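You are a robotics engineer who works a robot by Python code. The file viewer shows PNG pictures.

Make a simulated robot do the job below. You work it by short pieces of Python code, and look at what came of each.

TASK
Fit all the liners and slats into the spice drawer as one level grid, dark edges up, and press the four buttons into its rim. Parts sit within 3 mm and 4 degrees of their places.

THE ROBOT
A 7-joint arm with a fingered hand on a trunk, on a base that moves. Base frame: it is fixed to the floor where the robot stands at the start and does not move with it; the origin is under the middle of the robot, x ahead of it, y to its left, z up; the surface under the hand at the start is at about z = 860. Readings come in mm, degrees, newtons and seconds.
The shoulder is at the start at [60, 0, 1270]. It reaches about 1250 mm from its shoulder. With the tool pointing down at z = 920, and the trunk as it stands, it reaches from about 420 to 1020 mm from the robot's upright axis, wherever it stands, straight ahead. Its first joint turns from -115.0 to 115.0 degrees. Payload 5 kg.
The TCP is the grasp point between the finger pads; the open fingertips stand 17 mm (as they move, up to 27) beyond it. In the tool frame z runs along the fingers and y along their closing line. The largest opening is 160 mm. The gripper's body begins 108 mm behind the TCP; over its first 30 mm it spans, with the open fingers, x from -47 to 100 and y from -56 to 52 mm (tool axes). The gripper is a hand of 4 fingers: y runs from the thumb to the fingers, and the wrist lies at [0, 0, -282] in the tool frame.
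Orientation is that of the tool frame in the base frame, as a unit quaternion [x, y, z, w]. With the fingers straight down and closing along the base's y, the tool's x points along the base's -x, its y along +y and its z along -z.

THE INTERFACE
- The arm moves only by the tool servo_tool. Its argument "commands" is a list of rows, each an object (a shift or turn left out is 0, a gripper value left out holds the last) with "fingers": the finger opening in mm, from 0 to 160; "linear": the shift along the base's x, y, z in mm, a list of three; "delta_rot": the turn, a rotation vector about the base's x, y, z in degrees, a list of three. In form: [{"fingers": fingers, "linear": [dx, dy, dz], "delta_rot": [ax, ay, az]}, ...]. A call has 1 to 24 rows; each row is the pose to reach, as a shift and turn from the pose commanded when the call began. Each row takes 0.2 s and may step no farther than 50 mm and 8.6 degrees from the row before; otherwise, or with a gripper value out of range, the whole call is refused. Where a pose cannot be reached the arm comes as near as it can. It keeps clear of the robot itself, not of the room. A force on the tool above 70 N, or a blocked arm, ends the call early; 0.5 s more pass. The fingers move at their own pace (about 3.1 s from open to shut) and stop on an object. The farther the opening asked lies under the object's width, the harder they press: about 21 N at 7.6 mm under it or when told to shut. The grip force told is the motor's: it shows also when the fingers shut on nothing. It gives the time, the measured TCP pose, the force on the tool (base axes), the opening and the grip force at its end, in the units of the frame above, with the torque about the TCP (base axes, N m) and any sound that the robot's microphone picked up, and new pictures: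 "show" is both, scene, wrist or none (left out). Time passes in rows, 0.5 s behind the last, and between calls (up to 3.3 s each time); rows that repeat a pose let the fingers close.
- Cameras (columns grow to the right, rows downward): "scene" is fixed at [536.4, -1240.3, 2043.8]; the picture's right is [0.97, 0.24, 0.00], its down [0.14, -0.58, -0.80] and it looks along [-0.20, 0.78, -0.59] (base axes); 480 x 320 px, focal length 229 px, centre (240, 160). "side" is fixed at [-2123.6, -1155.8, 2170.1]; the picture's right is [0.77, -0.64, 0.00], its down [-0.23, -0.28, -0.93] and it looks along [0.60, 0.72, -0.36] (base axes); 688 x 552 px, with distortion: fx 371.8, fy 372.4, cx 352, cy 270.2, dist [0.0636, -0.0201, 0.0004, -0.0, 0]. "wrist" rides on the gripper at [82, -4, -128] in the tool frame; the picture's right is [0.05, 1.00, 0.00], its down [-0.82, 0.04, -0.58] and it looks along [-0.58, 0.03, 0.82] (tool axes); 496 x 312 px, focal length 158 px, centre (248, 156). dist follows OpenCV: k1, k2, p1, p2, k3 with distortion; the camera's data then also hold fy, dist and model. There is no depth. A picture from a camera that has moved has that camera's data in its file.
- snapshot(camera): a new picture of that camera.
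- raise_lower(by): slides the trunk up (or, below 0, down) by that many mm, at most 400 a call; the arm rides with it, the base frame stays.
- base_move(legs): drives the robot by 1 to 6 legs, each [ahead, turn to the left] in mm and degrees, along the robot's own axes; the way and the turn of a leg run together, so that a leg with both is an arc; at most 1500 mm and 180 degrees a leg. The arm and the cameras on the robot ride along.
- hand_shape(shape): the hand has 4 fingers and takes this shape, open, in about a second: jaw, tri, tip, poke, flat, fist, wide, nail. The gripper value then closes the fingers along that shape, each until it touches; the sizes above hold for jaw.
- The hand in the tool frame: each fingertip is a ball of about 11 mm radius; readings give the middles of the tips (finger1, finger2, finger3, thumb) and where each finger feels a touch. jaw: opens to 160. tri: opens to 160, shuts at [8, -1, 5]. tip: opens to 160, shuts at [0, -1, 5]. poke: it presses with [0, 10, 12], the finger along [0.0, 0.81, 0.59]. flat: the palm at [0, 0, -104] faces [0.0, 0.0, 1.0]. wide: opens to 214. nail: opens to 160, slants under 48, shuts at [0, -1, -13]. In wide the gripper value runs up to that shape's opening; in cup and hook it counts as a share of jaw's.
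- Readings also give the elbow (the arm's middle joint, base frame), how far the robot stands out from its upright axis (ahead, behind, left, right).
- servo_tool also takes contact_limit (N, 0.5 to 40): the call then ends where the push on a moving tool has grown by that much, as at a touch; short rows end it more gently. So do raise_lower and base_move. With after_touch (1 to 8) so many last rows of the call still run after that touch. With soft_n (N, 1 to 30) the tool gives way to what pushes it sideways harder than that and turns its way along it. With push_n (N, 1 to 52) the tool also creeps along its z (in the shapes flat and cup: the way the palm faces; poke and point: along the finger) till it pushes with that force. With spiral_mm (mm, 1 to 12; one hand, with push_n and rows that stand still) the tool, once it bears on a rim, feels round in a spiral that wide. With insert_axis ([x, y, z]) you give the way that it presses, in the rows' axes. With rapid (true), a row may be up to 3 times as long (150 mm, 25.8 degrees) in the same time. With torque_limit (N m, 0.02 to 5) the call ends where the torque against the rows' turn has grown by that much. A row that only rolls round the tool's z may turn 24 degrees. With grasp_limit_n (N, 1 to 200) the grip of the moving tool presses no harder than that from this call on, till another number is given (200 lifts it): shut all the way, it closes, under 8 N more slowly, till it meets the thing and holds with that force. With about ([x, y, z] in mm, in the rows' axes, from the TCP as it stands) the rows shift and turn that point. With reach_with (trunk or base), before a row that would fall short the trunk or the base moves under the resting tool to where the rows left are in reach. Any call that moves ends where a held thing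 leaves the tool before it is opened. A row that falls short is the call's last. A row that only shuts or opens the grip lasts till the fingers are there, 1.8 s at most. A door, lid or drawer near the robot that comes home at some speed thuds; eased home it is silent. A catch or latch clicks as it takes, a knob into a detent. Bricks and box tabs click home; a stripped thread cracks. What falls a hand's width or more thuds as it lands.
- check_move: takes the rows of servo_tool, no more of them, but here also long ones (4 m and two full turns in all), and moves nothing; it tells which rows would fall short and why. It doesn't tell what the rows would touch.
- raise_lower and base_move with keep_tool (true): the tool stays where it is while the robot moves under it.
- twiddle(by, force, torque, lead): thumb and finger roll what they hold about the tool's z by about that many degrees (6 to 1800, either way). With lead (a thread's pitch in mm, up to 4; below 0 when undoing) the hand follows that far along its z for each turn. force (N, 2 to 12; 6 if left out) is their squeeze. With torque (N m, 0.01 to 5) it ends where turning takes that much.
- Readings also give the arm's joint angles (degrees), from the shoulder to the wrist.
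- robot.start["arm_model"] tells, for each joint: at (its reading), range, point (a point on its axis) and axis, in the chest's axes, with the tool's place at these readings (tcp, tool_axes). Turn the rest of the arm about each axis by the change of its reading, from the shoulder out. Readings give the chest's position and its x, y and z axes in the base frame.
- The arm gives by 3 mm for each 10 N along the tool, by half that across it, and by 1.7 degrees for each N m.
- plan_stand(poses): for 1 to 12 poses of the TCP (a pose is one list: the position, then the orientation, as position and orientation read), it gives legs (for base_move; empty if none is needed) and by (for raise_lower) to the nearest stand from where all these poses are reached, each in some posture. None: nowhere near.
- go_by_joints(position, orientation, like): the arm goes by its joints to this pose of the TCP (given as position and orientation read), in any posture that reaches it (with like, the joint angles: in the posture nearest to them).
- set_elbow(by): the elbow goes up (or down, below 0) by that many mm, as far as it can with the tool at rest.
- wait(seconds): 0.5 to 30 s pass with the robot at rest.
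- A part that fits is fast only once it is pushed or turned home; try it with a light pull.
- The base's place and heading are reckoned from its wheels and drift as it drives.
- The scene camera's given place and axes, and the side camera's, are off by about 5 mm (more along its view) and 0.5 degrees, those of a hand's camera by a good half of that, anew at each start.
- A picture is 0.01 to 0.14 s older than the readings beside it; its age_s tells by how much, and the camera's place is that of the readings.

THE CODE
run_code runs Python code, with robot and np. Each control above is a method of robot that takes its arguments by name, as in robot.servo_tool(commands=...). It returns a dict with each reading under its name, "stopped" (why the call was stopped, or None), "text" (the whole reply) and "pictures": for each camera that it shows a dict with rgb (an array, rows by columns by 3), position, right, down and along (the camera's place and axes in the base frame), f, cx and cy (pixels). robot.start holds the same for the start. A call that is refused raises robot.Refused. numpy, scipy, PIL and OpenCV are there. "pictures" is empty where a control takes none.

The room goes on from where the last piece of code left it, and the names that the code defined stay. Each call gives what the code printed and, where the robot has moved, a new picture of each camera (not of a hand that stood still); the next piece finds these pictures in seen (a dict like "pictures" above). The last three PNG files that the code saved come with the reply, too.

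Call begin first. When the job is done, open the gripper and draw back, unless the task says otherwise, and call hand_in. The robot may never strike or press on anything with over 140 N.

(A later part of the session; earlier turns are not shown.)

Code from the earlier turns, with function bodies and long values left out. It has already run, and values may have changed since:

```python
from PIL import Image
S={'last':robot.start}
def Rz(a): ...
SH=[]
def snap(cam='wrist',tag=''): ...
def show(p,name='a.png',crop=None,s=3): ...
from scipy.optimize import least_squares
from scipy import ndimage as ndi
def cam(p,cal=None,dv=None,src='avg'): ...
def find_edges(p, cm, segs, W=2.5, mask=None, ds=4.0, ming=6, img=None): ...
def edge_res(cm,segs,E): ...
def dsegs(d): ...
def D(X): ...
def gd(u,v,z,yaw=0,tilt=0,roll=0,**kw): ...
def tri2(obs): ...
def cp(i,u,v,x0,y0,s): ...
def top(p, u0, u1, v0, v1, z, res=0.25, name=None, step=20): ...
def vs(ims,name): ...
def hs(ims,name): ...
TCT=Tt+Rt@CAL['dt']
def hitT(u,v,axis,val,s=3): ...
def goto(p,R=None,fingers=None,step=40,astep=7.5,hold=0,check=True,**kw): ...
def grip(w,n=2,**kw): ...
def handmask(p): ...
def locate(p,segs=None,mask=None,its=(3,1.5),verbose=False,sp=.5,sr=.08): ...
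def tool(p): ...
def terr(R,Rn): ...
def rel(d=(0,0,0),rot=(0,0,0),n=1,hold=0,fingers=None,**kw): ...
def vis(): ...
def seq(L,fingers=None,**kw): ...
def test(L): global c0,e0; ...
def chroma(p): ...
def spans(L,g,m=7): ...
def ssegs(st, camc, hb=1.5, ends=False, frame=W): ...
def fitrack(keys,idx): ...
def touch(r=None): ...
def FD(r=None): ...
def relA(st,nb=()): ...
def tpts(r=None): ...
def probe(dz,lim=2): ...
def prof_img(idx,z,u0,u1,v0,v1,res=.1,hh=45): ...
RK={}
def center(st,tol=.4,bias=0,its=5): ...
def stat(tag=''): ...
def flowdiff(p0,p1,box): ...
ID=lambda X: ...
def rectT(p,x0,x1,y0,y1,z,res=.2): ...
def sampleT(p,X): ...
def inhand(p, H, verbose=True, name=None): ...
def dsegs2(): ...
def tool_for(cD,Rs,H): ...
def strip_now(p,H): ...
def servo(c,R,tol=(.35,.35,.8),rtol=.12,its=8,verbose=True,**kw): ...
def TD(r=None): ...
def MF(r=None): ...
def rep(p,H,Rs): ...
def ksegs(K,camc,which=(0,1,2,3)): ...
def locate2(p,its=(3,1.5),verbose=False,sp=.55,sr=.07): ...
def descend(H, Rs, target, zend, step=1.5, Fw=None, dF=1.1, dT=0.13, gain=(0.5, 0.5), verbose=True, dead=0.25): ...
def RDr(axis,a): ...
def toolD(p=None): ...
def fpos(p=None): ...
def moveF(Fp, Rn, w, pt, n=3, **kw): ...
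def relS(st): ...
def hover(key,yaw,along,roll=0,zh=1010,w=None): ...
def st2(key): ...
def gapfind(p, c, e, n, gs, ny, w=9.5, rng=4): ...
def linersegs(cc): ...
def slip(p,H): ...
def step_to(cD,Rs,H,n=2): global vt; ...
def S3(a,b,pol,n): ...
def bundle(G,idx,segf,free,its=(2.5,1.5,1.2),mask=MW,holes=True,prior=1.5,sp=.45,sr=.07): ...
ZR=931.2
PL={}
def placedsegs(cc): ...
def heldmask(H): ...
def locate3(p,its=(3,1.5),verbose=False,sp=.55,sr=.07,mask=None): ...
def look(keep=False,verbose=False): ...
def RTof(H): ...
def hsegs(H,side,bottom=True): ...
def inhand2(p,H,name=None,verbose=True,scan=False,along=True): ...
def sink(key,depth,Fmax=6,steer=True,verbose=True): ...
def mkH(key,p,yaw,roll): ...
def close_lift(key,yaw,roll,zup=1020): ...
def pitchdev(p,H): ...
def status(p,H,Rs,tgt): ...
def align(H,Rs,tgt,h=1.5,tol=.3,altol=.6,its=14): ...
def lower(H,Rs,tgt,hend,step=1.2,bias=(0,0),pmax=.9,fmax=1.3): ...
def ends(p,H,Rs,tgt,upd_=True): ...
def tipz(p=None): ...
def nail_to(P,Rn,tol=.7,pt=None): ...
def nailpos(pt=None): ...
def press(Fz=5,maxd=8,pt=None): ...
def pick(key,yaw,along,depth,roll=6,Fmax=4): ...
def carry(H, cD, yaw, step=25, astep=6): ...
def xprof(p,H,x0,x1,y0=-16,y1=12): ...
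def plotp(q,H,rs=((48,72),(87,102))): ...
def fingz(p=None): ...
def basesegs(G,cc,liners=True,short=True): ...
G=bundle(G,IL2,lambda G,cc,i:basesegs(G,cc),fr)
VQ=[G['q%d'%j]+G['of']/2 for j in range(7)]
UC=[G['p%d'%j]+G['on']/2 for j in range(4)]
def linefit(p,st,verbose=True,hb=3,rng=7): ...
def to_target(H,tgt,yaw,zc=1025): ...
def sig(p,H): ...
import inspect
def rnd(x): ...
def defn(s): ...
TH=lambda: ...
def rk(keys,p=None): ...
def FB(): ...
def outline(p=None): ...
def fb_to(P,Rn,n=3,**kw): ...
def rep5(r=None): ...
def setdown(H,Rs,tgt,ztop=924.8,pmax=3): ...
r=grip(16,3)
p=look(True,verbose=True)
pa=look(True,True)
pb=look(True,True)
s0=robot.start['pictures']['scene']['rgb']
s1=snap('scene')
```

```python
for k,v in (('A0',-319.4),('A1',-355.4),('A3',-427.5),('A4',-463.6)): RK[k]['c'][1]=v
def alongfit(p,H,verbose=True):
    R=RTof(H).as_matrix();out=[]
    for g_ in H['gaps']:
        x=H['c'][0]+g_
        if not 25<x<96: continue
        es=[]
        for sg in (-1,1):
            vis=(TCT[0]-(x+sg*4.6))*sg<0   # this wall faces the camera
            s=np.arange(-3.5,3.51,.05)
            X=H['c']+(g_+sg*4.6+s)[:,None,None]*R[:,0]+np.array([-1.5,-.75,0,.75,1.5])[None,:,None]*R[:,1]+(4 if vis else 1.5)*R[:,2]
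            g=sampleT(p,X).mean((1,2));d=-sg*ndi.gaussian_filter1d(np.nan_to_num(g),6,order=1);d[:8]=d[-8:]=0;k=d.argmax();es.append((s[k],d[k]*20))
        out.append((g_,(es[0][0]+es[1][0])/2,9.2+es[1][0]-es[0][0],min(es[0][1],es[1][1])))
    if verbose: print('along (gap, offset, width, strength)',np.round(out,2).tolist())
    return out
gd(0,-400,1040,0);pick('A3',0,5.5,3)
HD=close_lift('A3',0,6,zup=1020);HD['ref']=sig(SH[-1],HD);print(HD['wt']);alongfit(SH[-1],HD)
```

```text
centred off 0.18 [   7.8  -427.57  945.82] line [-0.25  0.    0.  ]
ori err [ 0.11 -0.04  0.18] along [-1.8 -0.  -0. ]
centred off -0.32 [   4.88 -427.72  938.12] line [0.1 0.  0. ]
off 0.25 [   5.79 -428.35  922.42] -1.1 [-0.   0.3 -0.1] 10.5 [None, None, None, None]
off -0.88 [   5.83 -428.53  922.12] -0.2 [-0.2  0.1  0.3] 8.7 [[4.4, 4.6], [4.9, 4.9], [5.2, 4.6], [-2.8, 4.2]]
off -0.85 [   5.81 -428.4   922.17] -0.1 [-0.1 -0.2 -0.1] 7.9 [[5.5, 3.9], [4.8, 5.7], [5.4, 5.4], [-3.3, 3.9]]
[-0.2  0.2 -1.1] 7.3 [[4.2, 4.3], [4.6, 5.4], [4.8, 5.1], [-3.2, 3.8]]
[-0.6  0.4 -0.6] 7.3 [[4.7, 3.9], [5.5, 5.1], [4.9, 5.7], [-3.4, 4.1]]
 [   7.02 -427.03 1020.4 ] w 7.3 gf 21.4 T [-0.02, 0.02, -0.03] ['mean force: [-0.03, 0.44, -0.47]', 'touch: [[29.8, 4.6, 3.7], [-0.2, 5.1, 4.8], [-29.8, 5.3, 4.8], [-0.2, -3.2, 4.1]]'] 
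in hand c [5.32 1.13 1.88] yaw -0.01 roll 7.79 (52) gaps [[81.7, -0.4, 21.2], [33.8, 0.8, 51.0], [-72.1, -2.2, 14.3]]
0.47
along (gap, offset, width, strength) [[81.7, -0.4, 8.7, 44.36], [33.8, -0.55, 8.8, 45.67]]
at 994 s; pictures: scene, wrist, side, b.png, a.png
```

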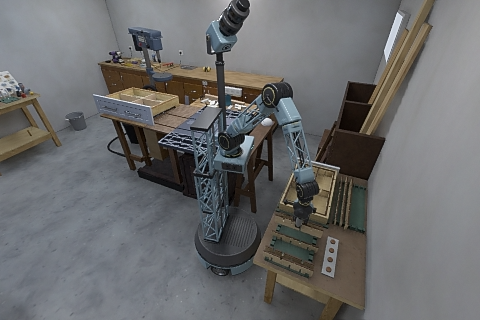

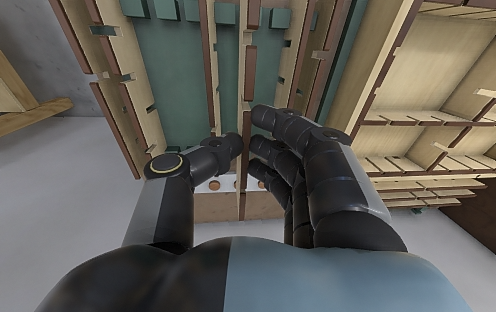

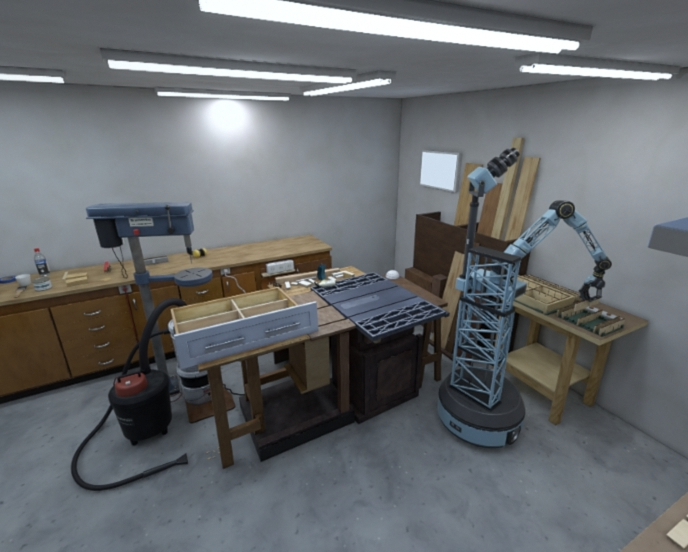

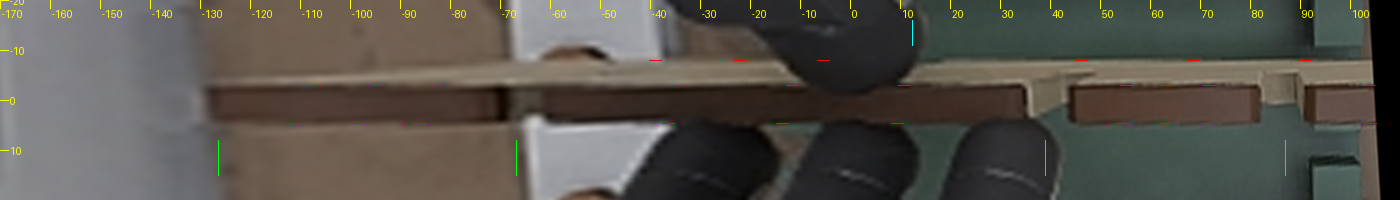

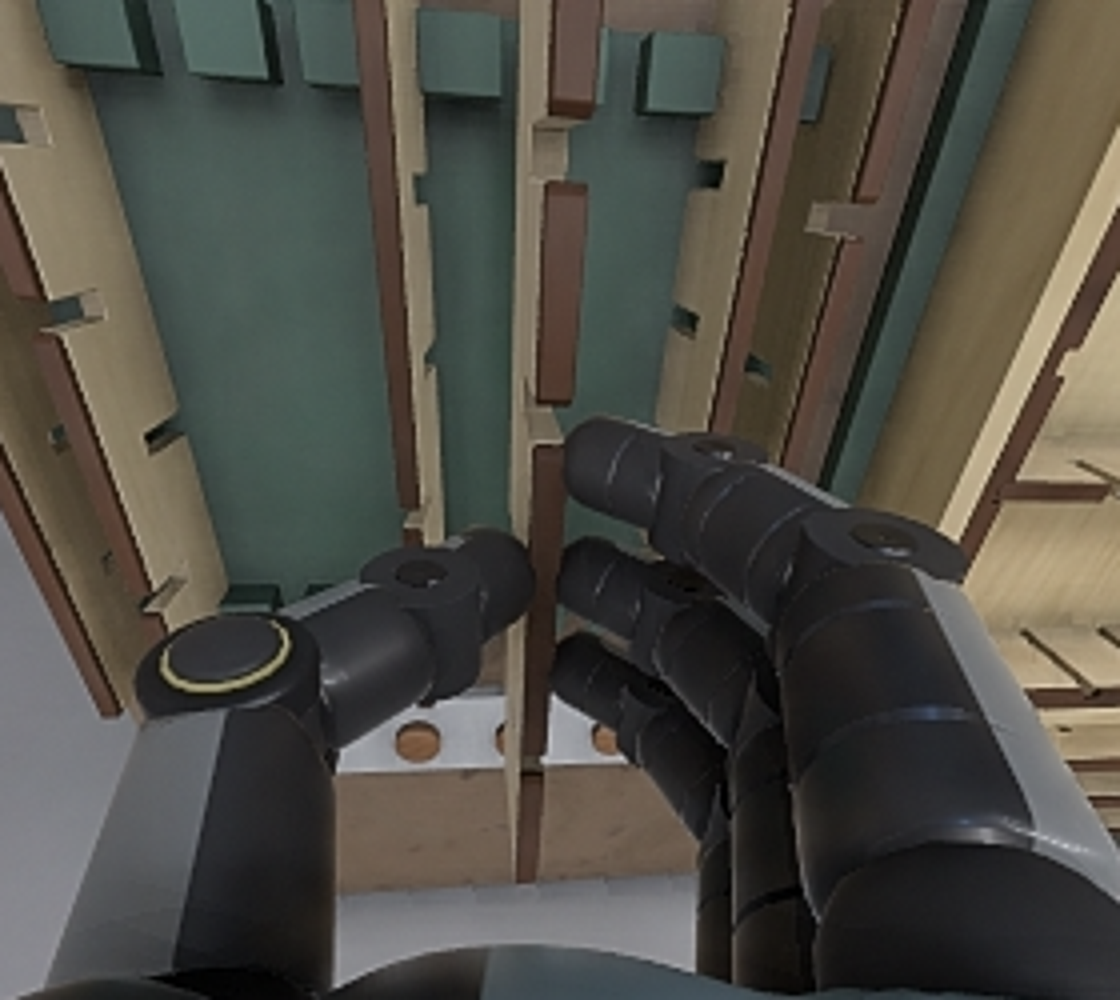

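```python
HD['c'][0]-=.45;HD['c'][2]=1.3;HD['pitch']=-.55;S['H']=HD
tgt=(.6,VQ[0])
Rs=to_target(HD,tgt,0,zc=1020)
p=look(True,True);HD=inhand2(p,HD,name='b.png');S['H']=HD;HD['ref']=sig(p,HD);alongfit(p,HD)
p,ok=align(HD,Rs,tgt,h=2,tol=.45,altol=.5);print(ok)
if ok:
    p,ok=lower(HD,Rs,tgt,-7);print(ok)
show(p,'a.png',(110,0,390,250),3)
```

```text
joints [9.0, 30.6, -11.1, 119.6, 24.2, 34.5, -118.2] elbow [463.0, -53.9, 1673.2]
locate n 312 0 0 dv [-1.13  0.76  0.24 -0.02  0.02  0.01] sd [0.26 0.17 0.14 0.03 0.04 0.03] mad 0.12
in hand c [4.87 1.   1.3 ] yaw 0.08 roll 7.48 (18) gaps [[81.7, 0.7, 70.9], [33.8, 0.9, 94.7], [-72.1, 1.3, 27.2]]
along (gap, offset, width, strength) [[81.7, -0.05, 8.8, 70.56], [33.8, 0.02, 8.85, 78.85]]
lat  0.96  0.92 al  0.67 h  10.9  11.2 | top 1002.2 rot [-0.08 -0.05  0.01] | F -0.4 -0.3 up -0.0 Tp  0.01 Ty -0.02 | pit 0.0(1.0) yaw 0.08 roll 7.5(18)
lat -0.50 -0.12 al -0.17 h   3.9   4.2 | top 995.3 rot [-0.12 -0.05 -0.08] | F  0.1  0.0 up -0.5 Tp  0.00 Ty  0.02 | pit 0.0(1.0) yaw 0.09 roll 7.4(21)
lat  0.54  0.60 al  0.36 h   2.6   2.8 | top 993.9 rot [-0.11 -0.04 -0.01] | F -0.2  0.1 up -0.5 Tp  0.00 Ty -0.02 | pit 0.0(1.0) yaw 0.08 roll 7.5(20)
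lat -0.07  0.20 al  0.97 h   1.7   2.1 | top 993.1 rot [-0.11 -0.08 -0.06] | F -0.2  0.4 up -0.4 Tp  0.01 Ty  0.00 | pit 0.0(1.0) yaw 0.07 roll 7.5(20)
lat -0.05  1.56 al -0.17 h   2.2   2.8 | top 993.7 rot [-0.7  -0.12 -0.35] | F -0.2 -0.1 up -0.4 Tp -0.01 Ty -0.02 | pit 0.7(1.0) yaw -0.26 roll 6.9(20)
lat  0.44 -0.30 al -0.59 h   1.2   2.7 | top 993.1 rot [-0.36 -0.32  0.16] | F  0.4  0.3 up -0.3 Tp  0.02 Ty  0.01 | pit 0.7(0.9) yaw -0.27 roll 6.8(20)
lat  0.20 -0.59 al -0.21 h   3.0   2.4 | top 993.9 rot [-0.16  0.11  0.17] | F -0.2  0.0 up -0.3 Tp  0.04 Ty  0.02 | pit 0.7(0.9) yaw -0.28 roll 6.7(19)
lat  0.10 -0.72 al -0.11 h   2.6   2.1 | top 993.5 rot [-0.23  0.11  0.18] | F -0.4  0.3 up -0.2 Tp -0.01 Ty -0.02 | pit 0.9(0.9) yaw -0.28 roll 6.7(20)
lat -1.15  0.55 al -0.19 h   2.3   1.8 | top 993.2 rot [-0.33  0.12 -0.37] | F -0.1  0.3 up -0.2 Tp -0.03 Ty -0.02 | pit 0.9(0.9) yaw -0.29 roll 6.6(20)
lat  0.89  0.35 al -0.07 h   2.8   2.2 | top 993.7 rot [-0.34  0.14  0.12] | F -0.2  0.2 up -0.5 Tp -0.06 Ty -0.01 | pit 0.9(0.9) yaw -0.30 roll 6.6(19)
lat -0.48 -0.85 al  0.34 h   2.5   2.0 | top 993.4 rot [-0.34  0.11  0.08] | F -0.0 -0.2 up -0.1 Tp -0.02 Ty -0.01 | pit 0.9(0.9) yaw -0.30 roll 6.6(19)
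lat  0.13 -0.23 al -0.78 h   3.2   2.6 | top 994.1 rot [-0.34  0.13  0.08] | F -0.3  0.0 up -0.3 Tp  0.03 Ty -0.01 | pit 0.9(0.9) yaw -0.29 roll 6.6(20)
lat  0.02 -0.54 al -0.26 h   2.6   2.1 | top 993.5 rot [-0.33  0.11  0.12] | F -0.2  0.3 up  0.4 Tp -0.01 Ty  0.02 | pit 0.9(0.9) yaw -0.31 roll 6.6(20)
lat  0.60  0.13 al -0.21 h   1.9   1.4 | top 992.9 rot [-0.33  0.11  0.1 ] | F  0.0  0.7 up -0.2 Tp  0.03 Ty -0.01 | pit 0.9(0.9) yaw -0.30 roll 6.6(20)
False
at 1010 s; pictures: scene, wrist, side, b.png, a.png
```

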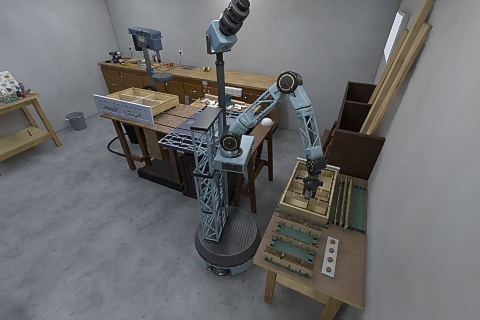

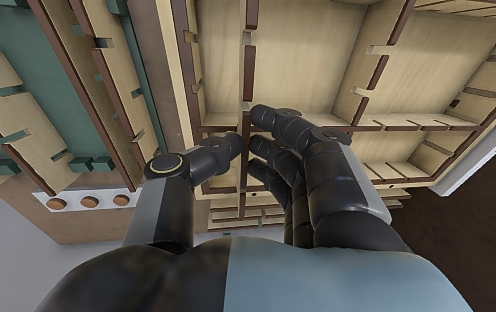

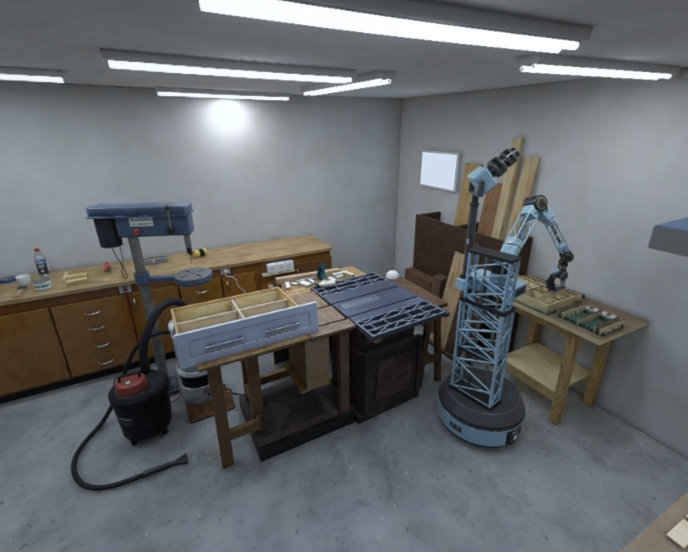

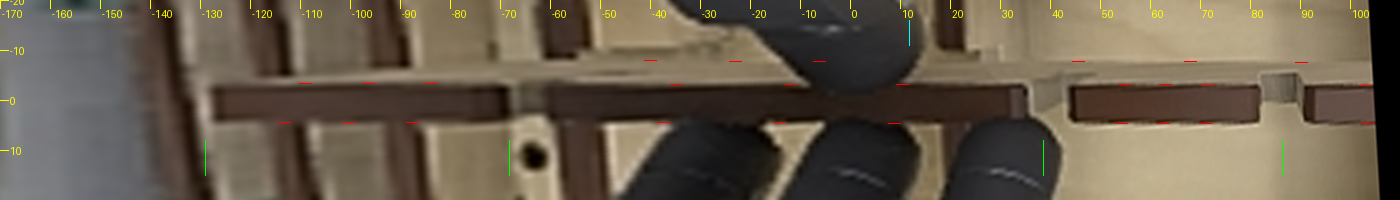

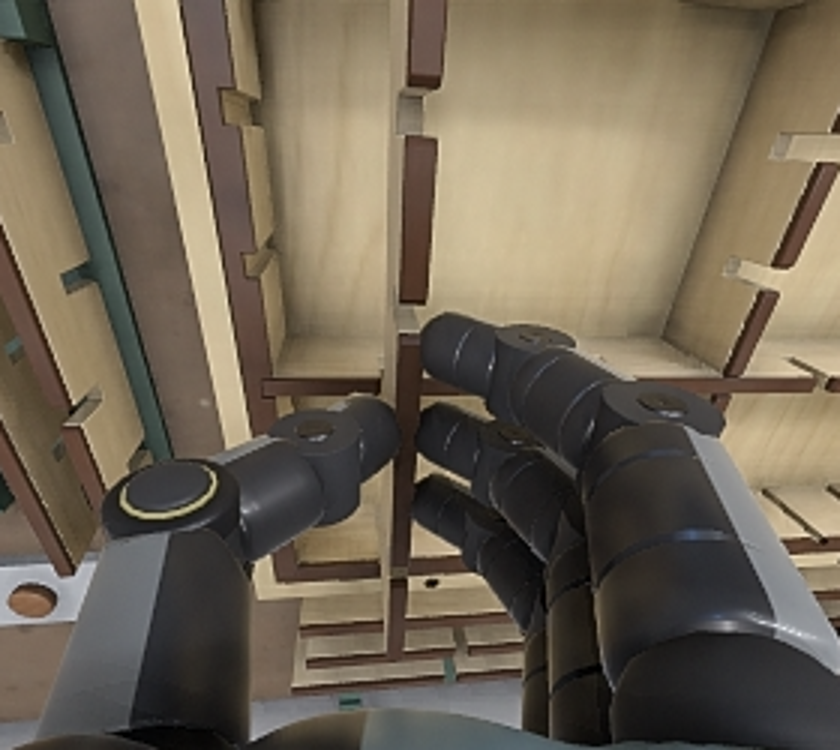

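```python
s_=inspect.getsource(align)
s_=s_.replace("        lat=e[:,0].mean()","        if abs(pd)>.4:\n            H['pitch']+=.7*pd;H['ref']=sig(p,H);e,c,R,F,T,pd=status(p,H,Rs,tgt)\n        lat=e[:,0].mean()")
s_=s_.replace("tol*.65","tol*.75")
defn(s_)
p,ok=align(HD,Rs,tgt,h=2,tol=.6,altol=.5);print(ok,HD['pitch']);alongfit(p,HD)
if ok:
    p,ok=lower(HD,Rs,tgt,-7,pmax=1.0);print(ok)
show(p,'a.png',(110,0,390,250),3)
```

```text
lat  0.18 -0.12 al  0.48 h   2.6   2.0 | top 993.5 rot [-0.33  0.13  0.07] | F  0.1  0.1 up -0.3 Tp  0.03 Ty -0.04 | pit 0.9(0.9) yaw -0.30 roll 6.6(20)
lat  0.02  0.11 al  1.14 h   4.0   0.6 | top 993.5 rot [-0.36  0.76 -0.02] | F  0.1  0.1 up -0.3 Tp  0.03 Ty -0.04 | pit 0.0(1.0) yaw -0.31 roll 6.6(20)
lat  0.46  0.35 al  0.48 h   4.6   3.1 | top 995.1 rot [-0.56  0.33  0.03] | F -0.3  0.1 up -0.2 Tp -0.01 Ty -0.01 | pit 0.0(1.0) yaw -0.30 roll 6.6(19)
lat -0.30  0.27 al  0.16 h   2.7   2.7 | top 993.9 rot [ 0.21 -0.01 -0.13] | F  0.0 -0.1 up -0.5 Tp  0.01 Ty  0.02 | pit 0.3(1.0) yaw -0.39 roll 6.7(20)
True 0.08998317222741214
along (gap, offset, width, strength) [[81.7, 0.07, 8.75, 59.77], [33.8, 0.05, 8.8, 81.64]]
lat -0.30  0.27 al  0.16 h   2.7   2.7 | top 993.9 rot [ 0.22 -0.01 -0.12] | F  0.0 -0.1 up -0.5 Tp  0.01 Ty  0.02 | pit 0.3(1.0) yaw -0.39 roll 6.7(18)
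lat -0.60 -0.11 al  0.74 h   1.2   1.3 | top 992.4 rot [ 0.22 -0.02 -0.11] | F -0.0 -0.4 up -0.4 Tp  0.01 Ty  0.01 | pit 0.3(1.0) yaw -0.40 roll 6.7(20)
lat  0.01  0.27 al -0.14 h  -0.2  -0.1 | top 991.1 rot [ 0.22 -0.01 -0.06] | F -0.1 -0.3 up -0.1 Tp  0.02 Ty  0.02 | pit 0.3(1.0) yaw -0.40 roll 6.7(20)
lat  0.07  0.37 al -0.39 h  -0.8  -0.8 | top 990.4 rot [ 0.21  0.01 -0.07] | F  0.2 -0.1 up -0.4 Tp -0.04 Ty  0.00 | pit 0.3(1.0) yaw -0.40 roll 6.7(20)
lat -0.35 -0.02 al  0.23 h  -2.7  -2.6 | top 988.6 rot [ 0.2  -0.01 -0.07] | F  0.3 -0.1 up -0.3 Tp -0.02 Ty  0.04 | pit 0.3(1.0) yaw -0.42 roll 6.7(20)
lat -0.29  0.16 al  0.03 h  -3.4  -3.3 | top 987.8 rot [ 0.19 -0.02 -0.1 ] | F -0.1  0.1 up -0.6 Tp -0.00 Ty  0.02 | pit 0.3(1.0) yaw -0.42 roll 6.6(20)
lat -0.63 -0.20 al  0.80 h  -4.8  -4.7 | top 986.4 rot [ 0.21 -0.01 -0.09] | F  0.0 -0.2 up -0.4 Tp  0.01 Ty  0.01 | pit 0.3(1.0) yaw -0.43 roll 6.7(20)
lat -0.09  0.37 al -0.19 h  -6.1  -6.1 | top 985.1 rot [ 0.21 -0.   -0.1 ] | F -0.3 -0.1 up -0.1 Tp  0.01 Ty  0.04 | pit 0.3(1.0) yaw -0.43 roll 6.6(20)
lat -0.51  0.06 al  0.72 h  -7.5  -7.4 | top 983.8 rot [ 0.2  -0.01 -0.12] | F -0.1  0.2 up  0.0 Tp -0.02 Ty -0.01 | pit 0.3(1.0) yaw -0.44 roll 6.6(19)
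True
at 1019 s; pictures: scene, wrist, side, a.png
```

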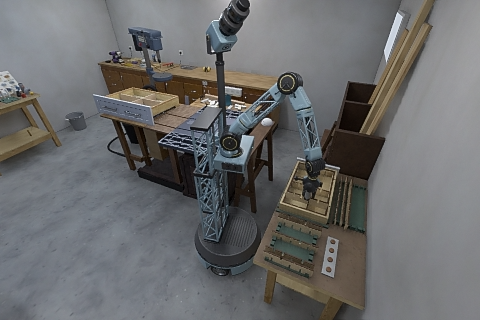

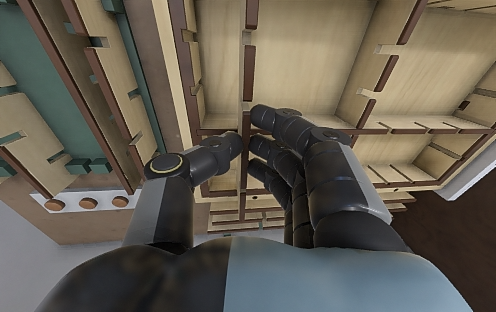

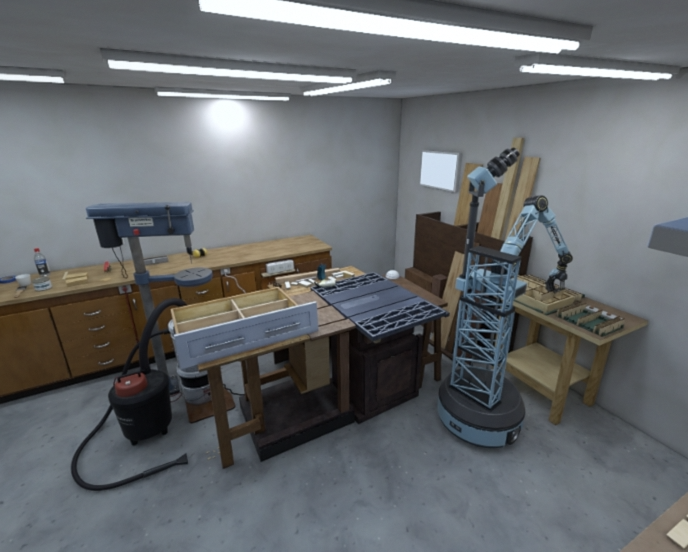

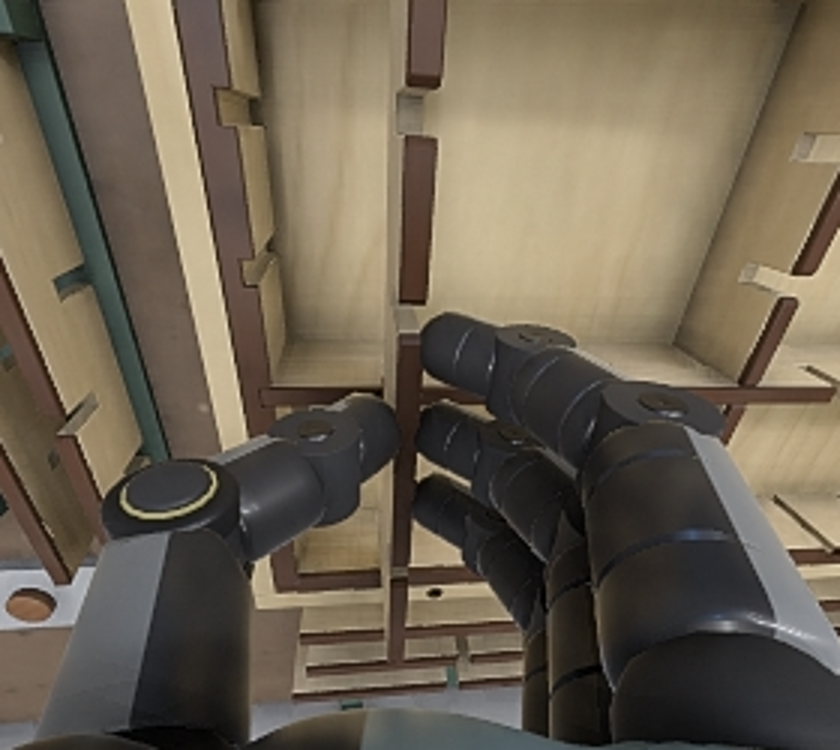

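```python
def finish(H,Rs,tgt,up=80,w=16):
    p=look();e,c,R=ends(p,H,Rs,tgt);hend=e[:,2].mean()-(tipz(p)-933.6)
    p,ok=lower(H,Rs,tgt,hend,step=3.5,pmax=1.5,fmax=2.5);print(ok,'tip z',tipz())
    if not ok: return p,False
    r=grip(w,3);S['H']=None;stat()
    rel((0,0,up),n=7,hold=2);return look(True,True),True
p,ok=finish(HD,Rs,tgt);show(p,'a.png',None,2)
top(p,-155,155,-215,-135,931.2,.25,'b.png',step=20)
```

```text
lat -0.51  0.06 al  0.72 h  -7.5  -7.4 | top 983.8 rot [ 0.21 -0.01 -0.13] | F -0.1  0.2 up  0.0 Tp -0.02 Ty -0.01 | pit 0.3(1.0) yaw -0.44 roll 6.7(20)
lat -0.70 -0.15 al -0.67 h -10.5 -10.5 | top 980.7 rot [ 0.21 -0.01 -0.12] | F  0.1  0.1 up -0.6 Tp -0.04 Ty  0.00 | pit 0.3(1.0) yaw -0.45 roll 6.7(20)
lat  0.13  0.61 al -0.44 h -14.3 -14.2 | top 977.0 rot [ 0.7  -0.01 -0.1 ] | F  0.1 -0.1 up -0.2 Tp  0.03 Ty  0.02 | pit 0.3(1.0) yaw -0.44 roll 7.1(18)
lat  0.10  0.52 al  0.23 h -17.9 -17.8 | top 973.3 rot [ 0.48 -0.02 -0.09] | F  0.1 -0.3 up -0.2 Tp -0.01 Ty  0.04 | pit 0.3(1.0) yaw -0.44 roll 6.9(16)
lat  0.10  0.12 al  0.84 h -21.1 -21.1 | top 970.1 rot [ 0.07  0.   -0.  ] | F -0.2 -0.0 up -0.3 Tp -0.03 Ty -0.02 | pit 0.3(1.0) yaw -0.32 roll 6.5(17)
lat  0.05  0.07 al  0.38 h -24.6 -24.8 | top 966.5 rot [-0.01  0.04 -0.  ] | F  0.3 -0.4 up -0.2 Tp  0.02 Ty -0.04 | pit 0.3(1.0) yaw -0.30 roll 6.4(17)
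lat  0.25  0.41 al -0.05 h -28.1 -28.1 | top 963.1 rot [ 0.35 -0.   -0.04] | F  0.5 -0.3 up -0.5 Tp  0.05 Ty  0.00 | pit 0.3(1.0) yaw -0.36 roll 6.8(18)
lat  0.23  0.58 al -0.15 h -31.6 -31.6 | top 959.6 rot [ 0.36  0.   -0.08] | F  0.4 -0.3 up -0.1 Tp  0.01 Ty  0.01 | pit 0.3(1.0) yaw -0.38 roll 6.8(19)
lat  0.15  0.22 al -0.02 h -34.2 -34.3 | top 957.0 rot [ 0.29  0.03 -0.02] | F  2.9 -0.3 up  0.6 Tp  0.02 Ty -0.03 | pit 0.0(1.0) yaw -0.30 roll 6.7(16)
lat -0.43 -0.33 al  0.04 h -38.3 -38.3 | top 952.9 rot [-0.41 -0.01 -0.02] | F  0.3  0.6 up -0.2 Tp  0.04 Ty -0.06 | pit 0.3(1.0) yaw -0.31 roll 6.1(14)
True tip z 933.1507273099945
 [   6.43 -176.56  953.1 ] w 15.5 gf 0.0 T [0.0, 0.02, -0.01] ['mean force: [-0.29, 0.2, -0.09]'] 
locate n 332 11 0 dv [-0.76  0.79 -0.14 -0.01  0.03  0.02] sd [0.28 0.19 0.17 0.03 0.04 0.03] mad 0.14
at 1032 s; pictures: scene, wrist, side, a.png, b.png
```

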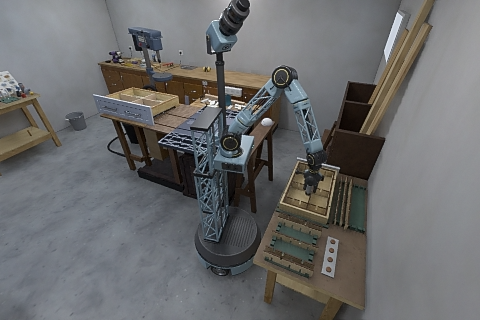

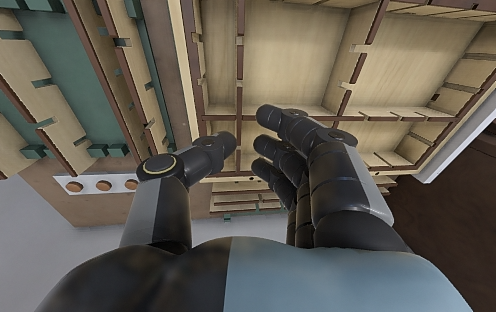

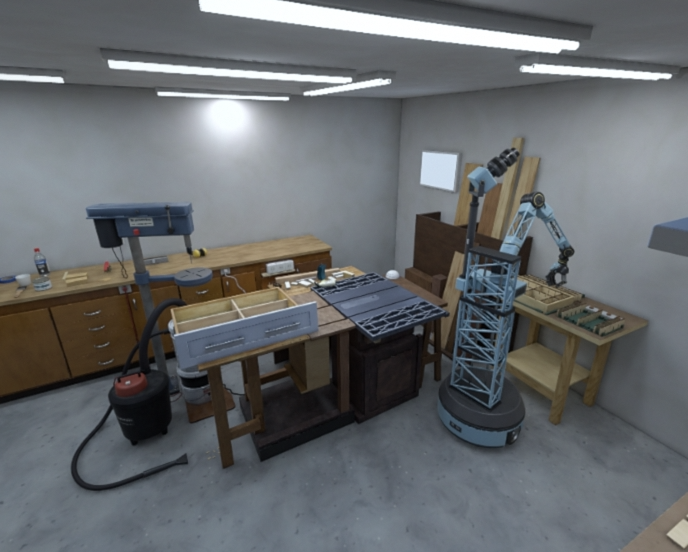

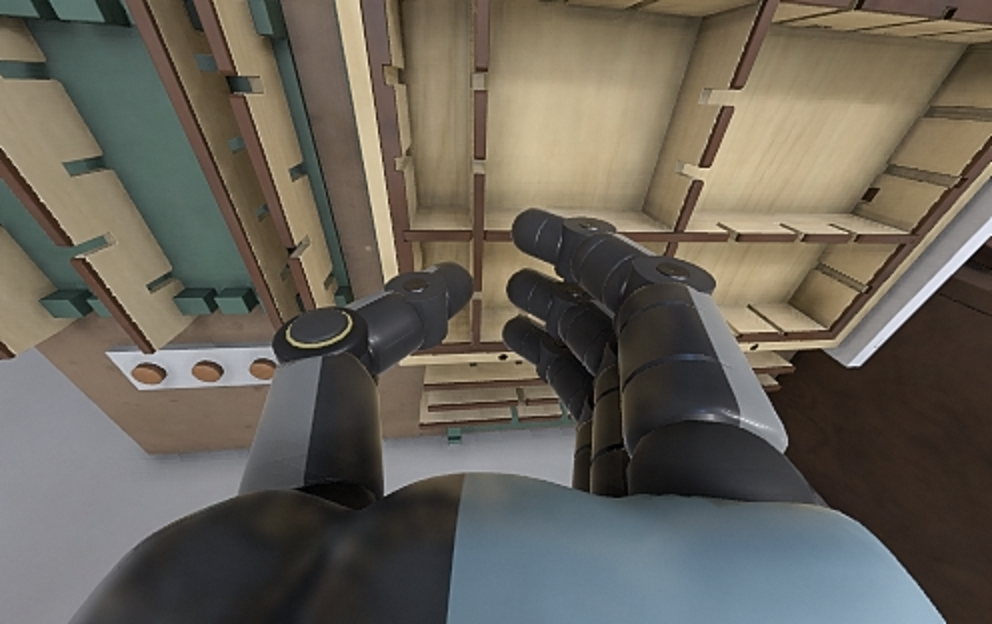

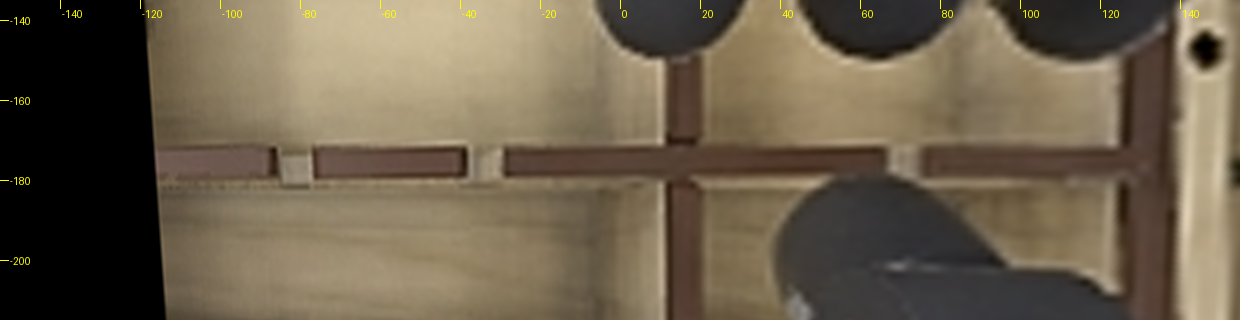

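```python
def fitPL(key,ps,st=None):
    st=st or PL.pop(key);st=dict(st);n=Rz(st['ang']).apply([0,1,0]);x=np.zeros(2)
    for p in ps: locate3(p,mask=p['mask'])
    def mk(x): s=dict(st);s['c']=st['c']+n*x[0];s['ang']=st['ang']+x[1];return s
    sg=lambda x,p:[(a,b,-1,n_) for a,b,_,n_ in ssegs(mk(x),D(cam(p)[1]),G['hb'])]
    for w in (2.5,1.3):
        Es=[find_edges(p,cam(p),sg(x,p),w,p['mask'],ds=4) for p in ps]
        s=least_squares(lambda y:np.concatenate([edge_res(cam(p),sg(y,p),E)/.3 for p,E in zip(ps,Es)]+[y/[1,.3]]),x,loss='soft_l1');x=s.x
    PL[key]=mk(x);print(key,'offset %.2f angle %.2f n'%tuple(x),[len(E) for E in Es],'mad %.2f'%(np.median(np.abs(s.fun))*.3))
UG=[float(u)-.6 for u in UC]
def addA(key,j,ps): fitPL(key,ps,dict(c=np.array([.6,VQ[j],ZR]),ang=0.,L=126.,t=7.3,g=[UG]*2))
def addB(key,j,ps): fitPL(key,ps,dict(c=np.array([UC[j],0,ZR]),ang=90.,L=226.,t=7.3,g=[[float(x) for x in VQ]]*2))
PL.pop('A5');PL.pop('B5')
addA('A5',3,[p,pa,pb]);addB('B5',2,[p,pa,pb]);addA('A3',0,[p])
gd(0,-540,1040,0);pick('A7',0,5.5,3)
HD=close_lift('A7',0,6,zup=1020);HD['ref']=sig(SH[-1],HD);print(HD['wt']);o=alongfit(SH[-1],HD)
```

```text
A5 offset 0.16 angle -0.05 n [47, 42, 14] mad 0.07
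B5 offset -0.26 angle -0.05 n [101, 56, 29] mad 0.17
A3 offset 0.24 angle 0.02 n [65] mad 0.12
centred off -0.11 [   7.19 -576.16  948.2 ] line [-4.3  0.   0. ]
ori err [-0.11  0.22 -0.25] along [-1.19 -0.   -0.  ]
centred off -0.14 [   6.14 -576.54  936.63] line [-4.65  0.    0.  ]
off -0.49 [   6.91 -574.89  922.93] -2.7 [0.4 4.  6. ] 10.4 [None, None, None, [-34.6, 0.8]]
off -0.21 [   6.98 -575.76  922.08] -3.8 [0.6 1.9 3.4] 8.1 [[3.2, 6.1], [3.5, 4.9], [5.1, 6.1], [-4.1, 2.8]]
off -0.41 [   6.95 -575.46  921.72] -3.3 [0.4 0.7 1.4] 7.5 [[4.7, 5.0], [5.7, 5.5], [4.5, 5.3], [-2.4, 2.8]]
[-0.4  1.2 -0.8] 7.1 [[4.0, 4.8], [5.7, 5.1], [5.1, 4.3], [-2.3, 3.6]]
[-0.3  1.2 -1.3] 7.1 [[3.7, 5.5], [4.1, 5.3], [5.6, 5.3], [-2.8, 3.5]]
 [   5.73 -576.93 1020.7 ] w 6.9 gf 20.9 T [-0.01, 0.03, -0.01] ['mean force: [0.16, -0.3, -0.81]', 'touch: [[30.1, 3.9, 5.3], [0.1, 3.9, 5.6], [-29.2, 3.6, 4.5], [-0.7, -4.5, 2.9]]'] 
in hand c [6.5  0.65 1.75] yaw -0.08 roll 4.37 (45) gaps [[81.7, -1.6, 41.2], [33.8, 0.3, 65.1], [-72.1, 1.0, 37.9]]
0.81
along (gap, offset, width, strength) [[81.7, -1.18, 8.65, 60.86], [33.8, -0.55, 9.3, 59.96]]
at 1060 s; pictures: scene, wrist, side, b.png, a.png
```

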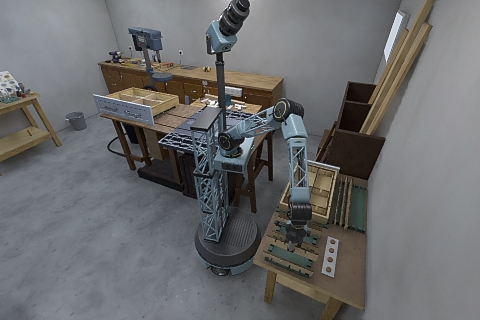

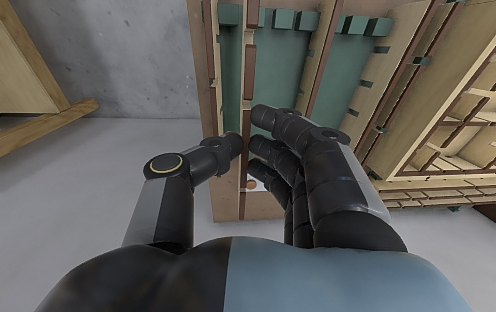

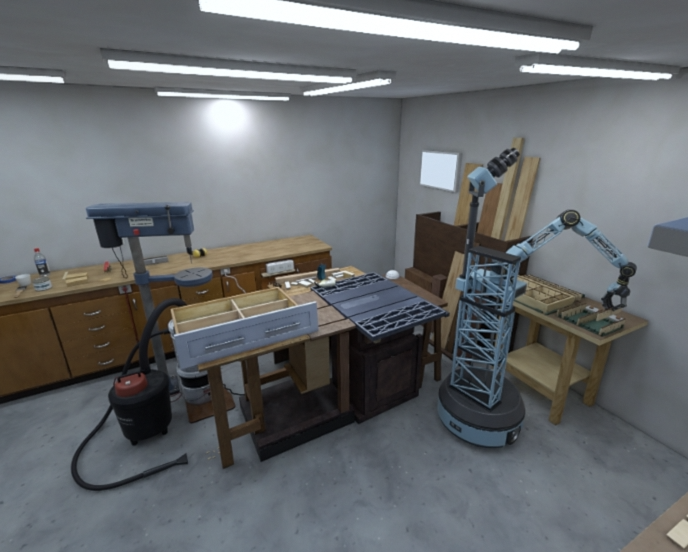

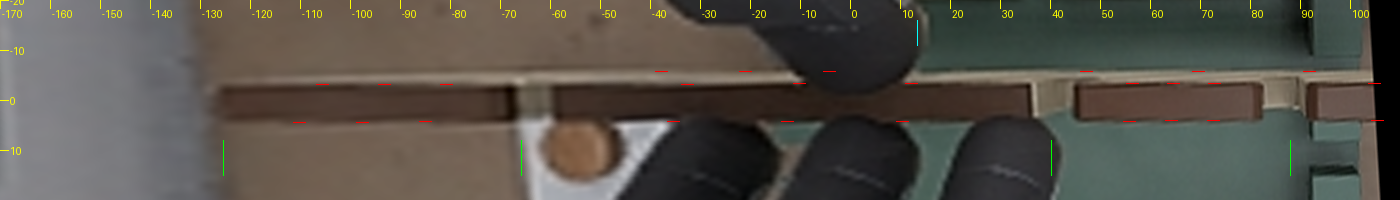

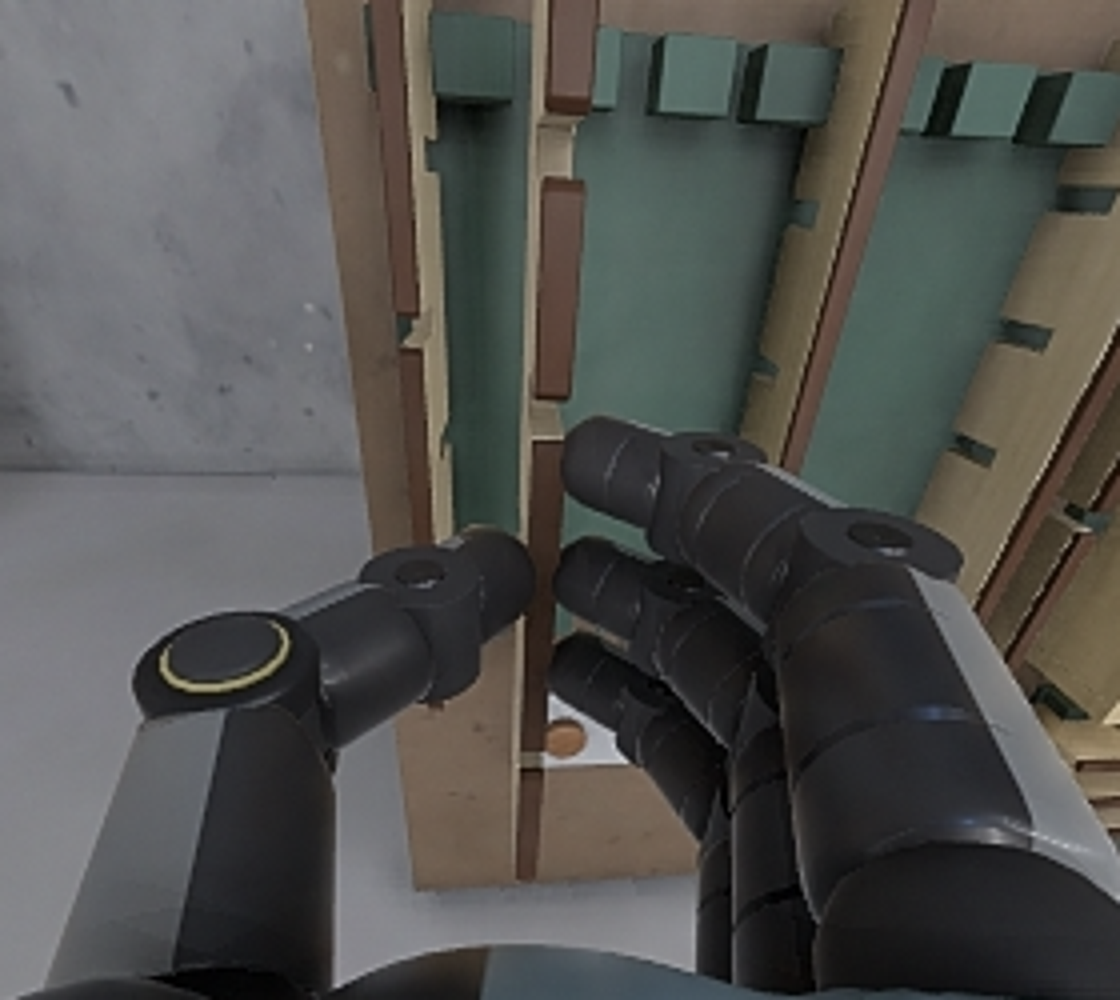

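```python
HD['c'][0]-=1.05;HD['c'][2]=2.3;HD['pitch']=-.2;S['H']=HD
defn(inspect.getsource(inhand2).replace("valid=np.abs(H['roll']+rr)>4.2","valid=np.abs(H['roll']+rr)>H.get('rmin',4.2)"))
HD['rmin']=3.3
tgt=(.6,VQ[6])
Rs=to_target(HD,tgt,0,zc=1020)
p=look(True,True);HD=inhand2(p,HD,name='b.png');S['H']=HD;HD['ref']=sig(p,HD);alongfit(p,HD)
print(np.c_[S['sc']].round(1)[::2].tolist());plotp(p,HD).save('c.png')
e,c,R,F,T,pd=status(p,HD,Rs,tgt);show(p,'a.png',None,2);print(S['last']['joint angles'])
```

```text
joints [-43.2, 39.7, -34.4, 109.6, 40.1, 41.7, -94.9] elbow [446.8, 217.3, 1624.9]
locate n 255 0 2 dv [-0.86 -0.46  0.26 -0.08  0.01  0.  ] sd [0.25 0.19 0.12 0.04 0.05 0.03] mad 0.11
in hand c [5.45 0.37 2.3 ] yaw -0.18 roll 4.40 (12) gaps [[81.7, 0.7, 57.2], [33.8, 1.0, 85.2], [-72.1, -0.4, 36.0]]
along (gap, offset, width, strength) [[81.7, -0.33, 8.95, 75.4], [33.8, 0.17, 9.05, 72.93]]
[[2.4, 10.9], [2.6, 8.3], [2.8, 8.1], [3.0, 6.4], [3.2, 4.0], [3.4, 2.8], [3.6, 3.4], [3.8, 6.7], [4.0, 9.6], [4.2, 11.6], [4.4, 12.1], [4.6, 11.8], [4.8, 10.1], [5.0, 7.6], [5.2, 5.0], [5.4, 2.9], [5.6, 1.8], [5.8, 1.7], [6.0, 2.1], [6.2, 2.1], [6.4, 1.9]]
lat -0.28  0.30 al  0.26 h  10.5  12.4 | top 1002.7 rot [ 0.06 -0.41 -0.13] | F  0.1  0.3 up -0.4 Tp -0.01 Ty  0.01 | pit 0.0(1.0) yaw -0.18 roll 4.4(12)
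[-43.1, 41.3, -33.9, 109.9, 42.2, 39.7, -96.5]
at 1068 s; pictures: scene, wrist, side, b.png, c.png, a.png
```

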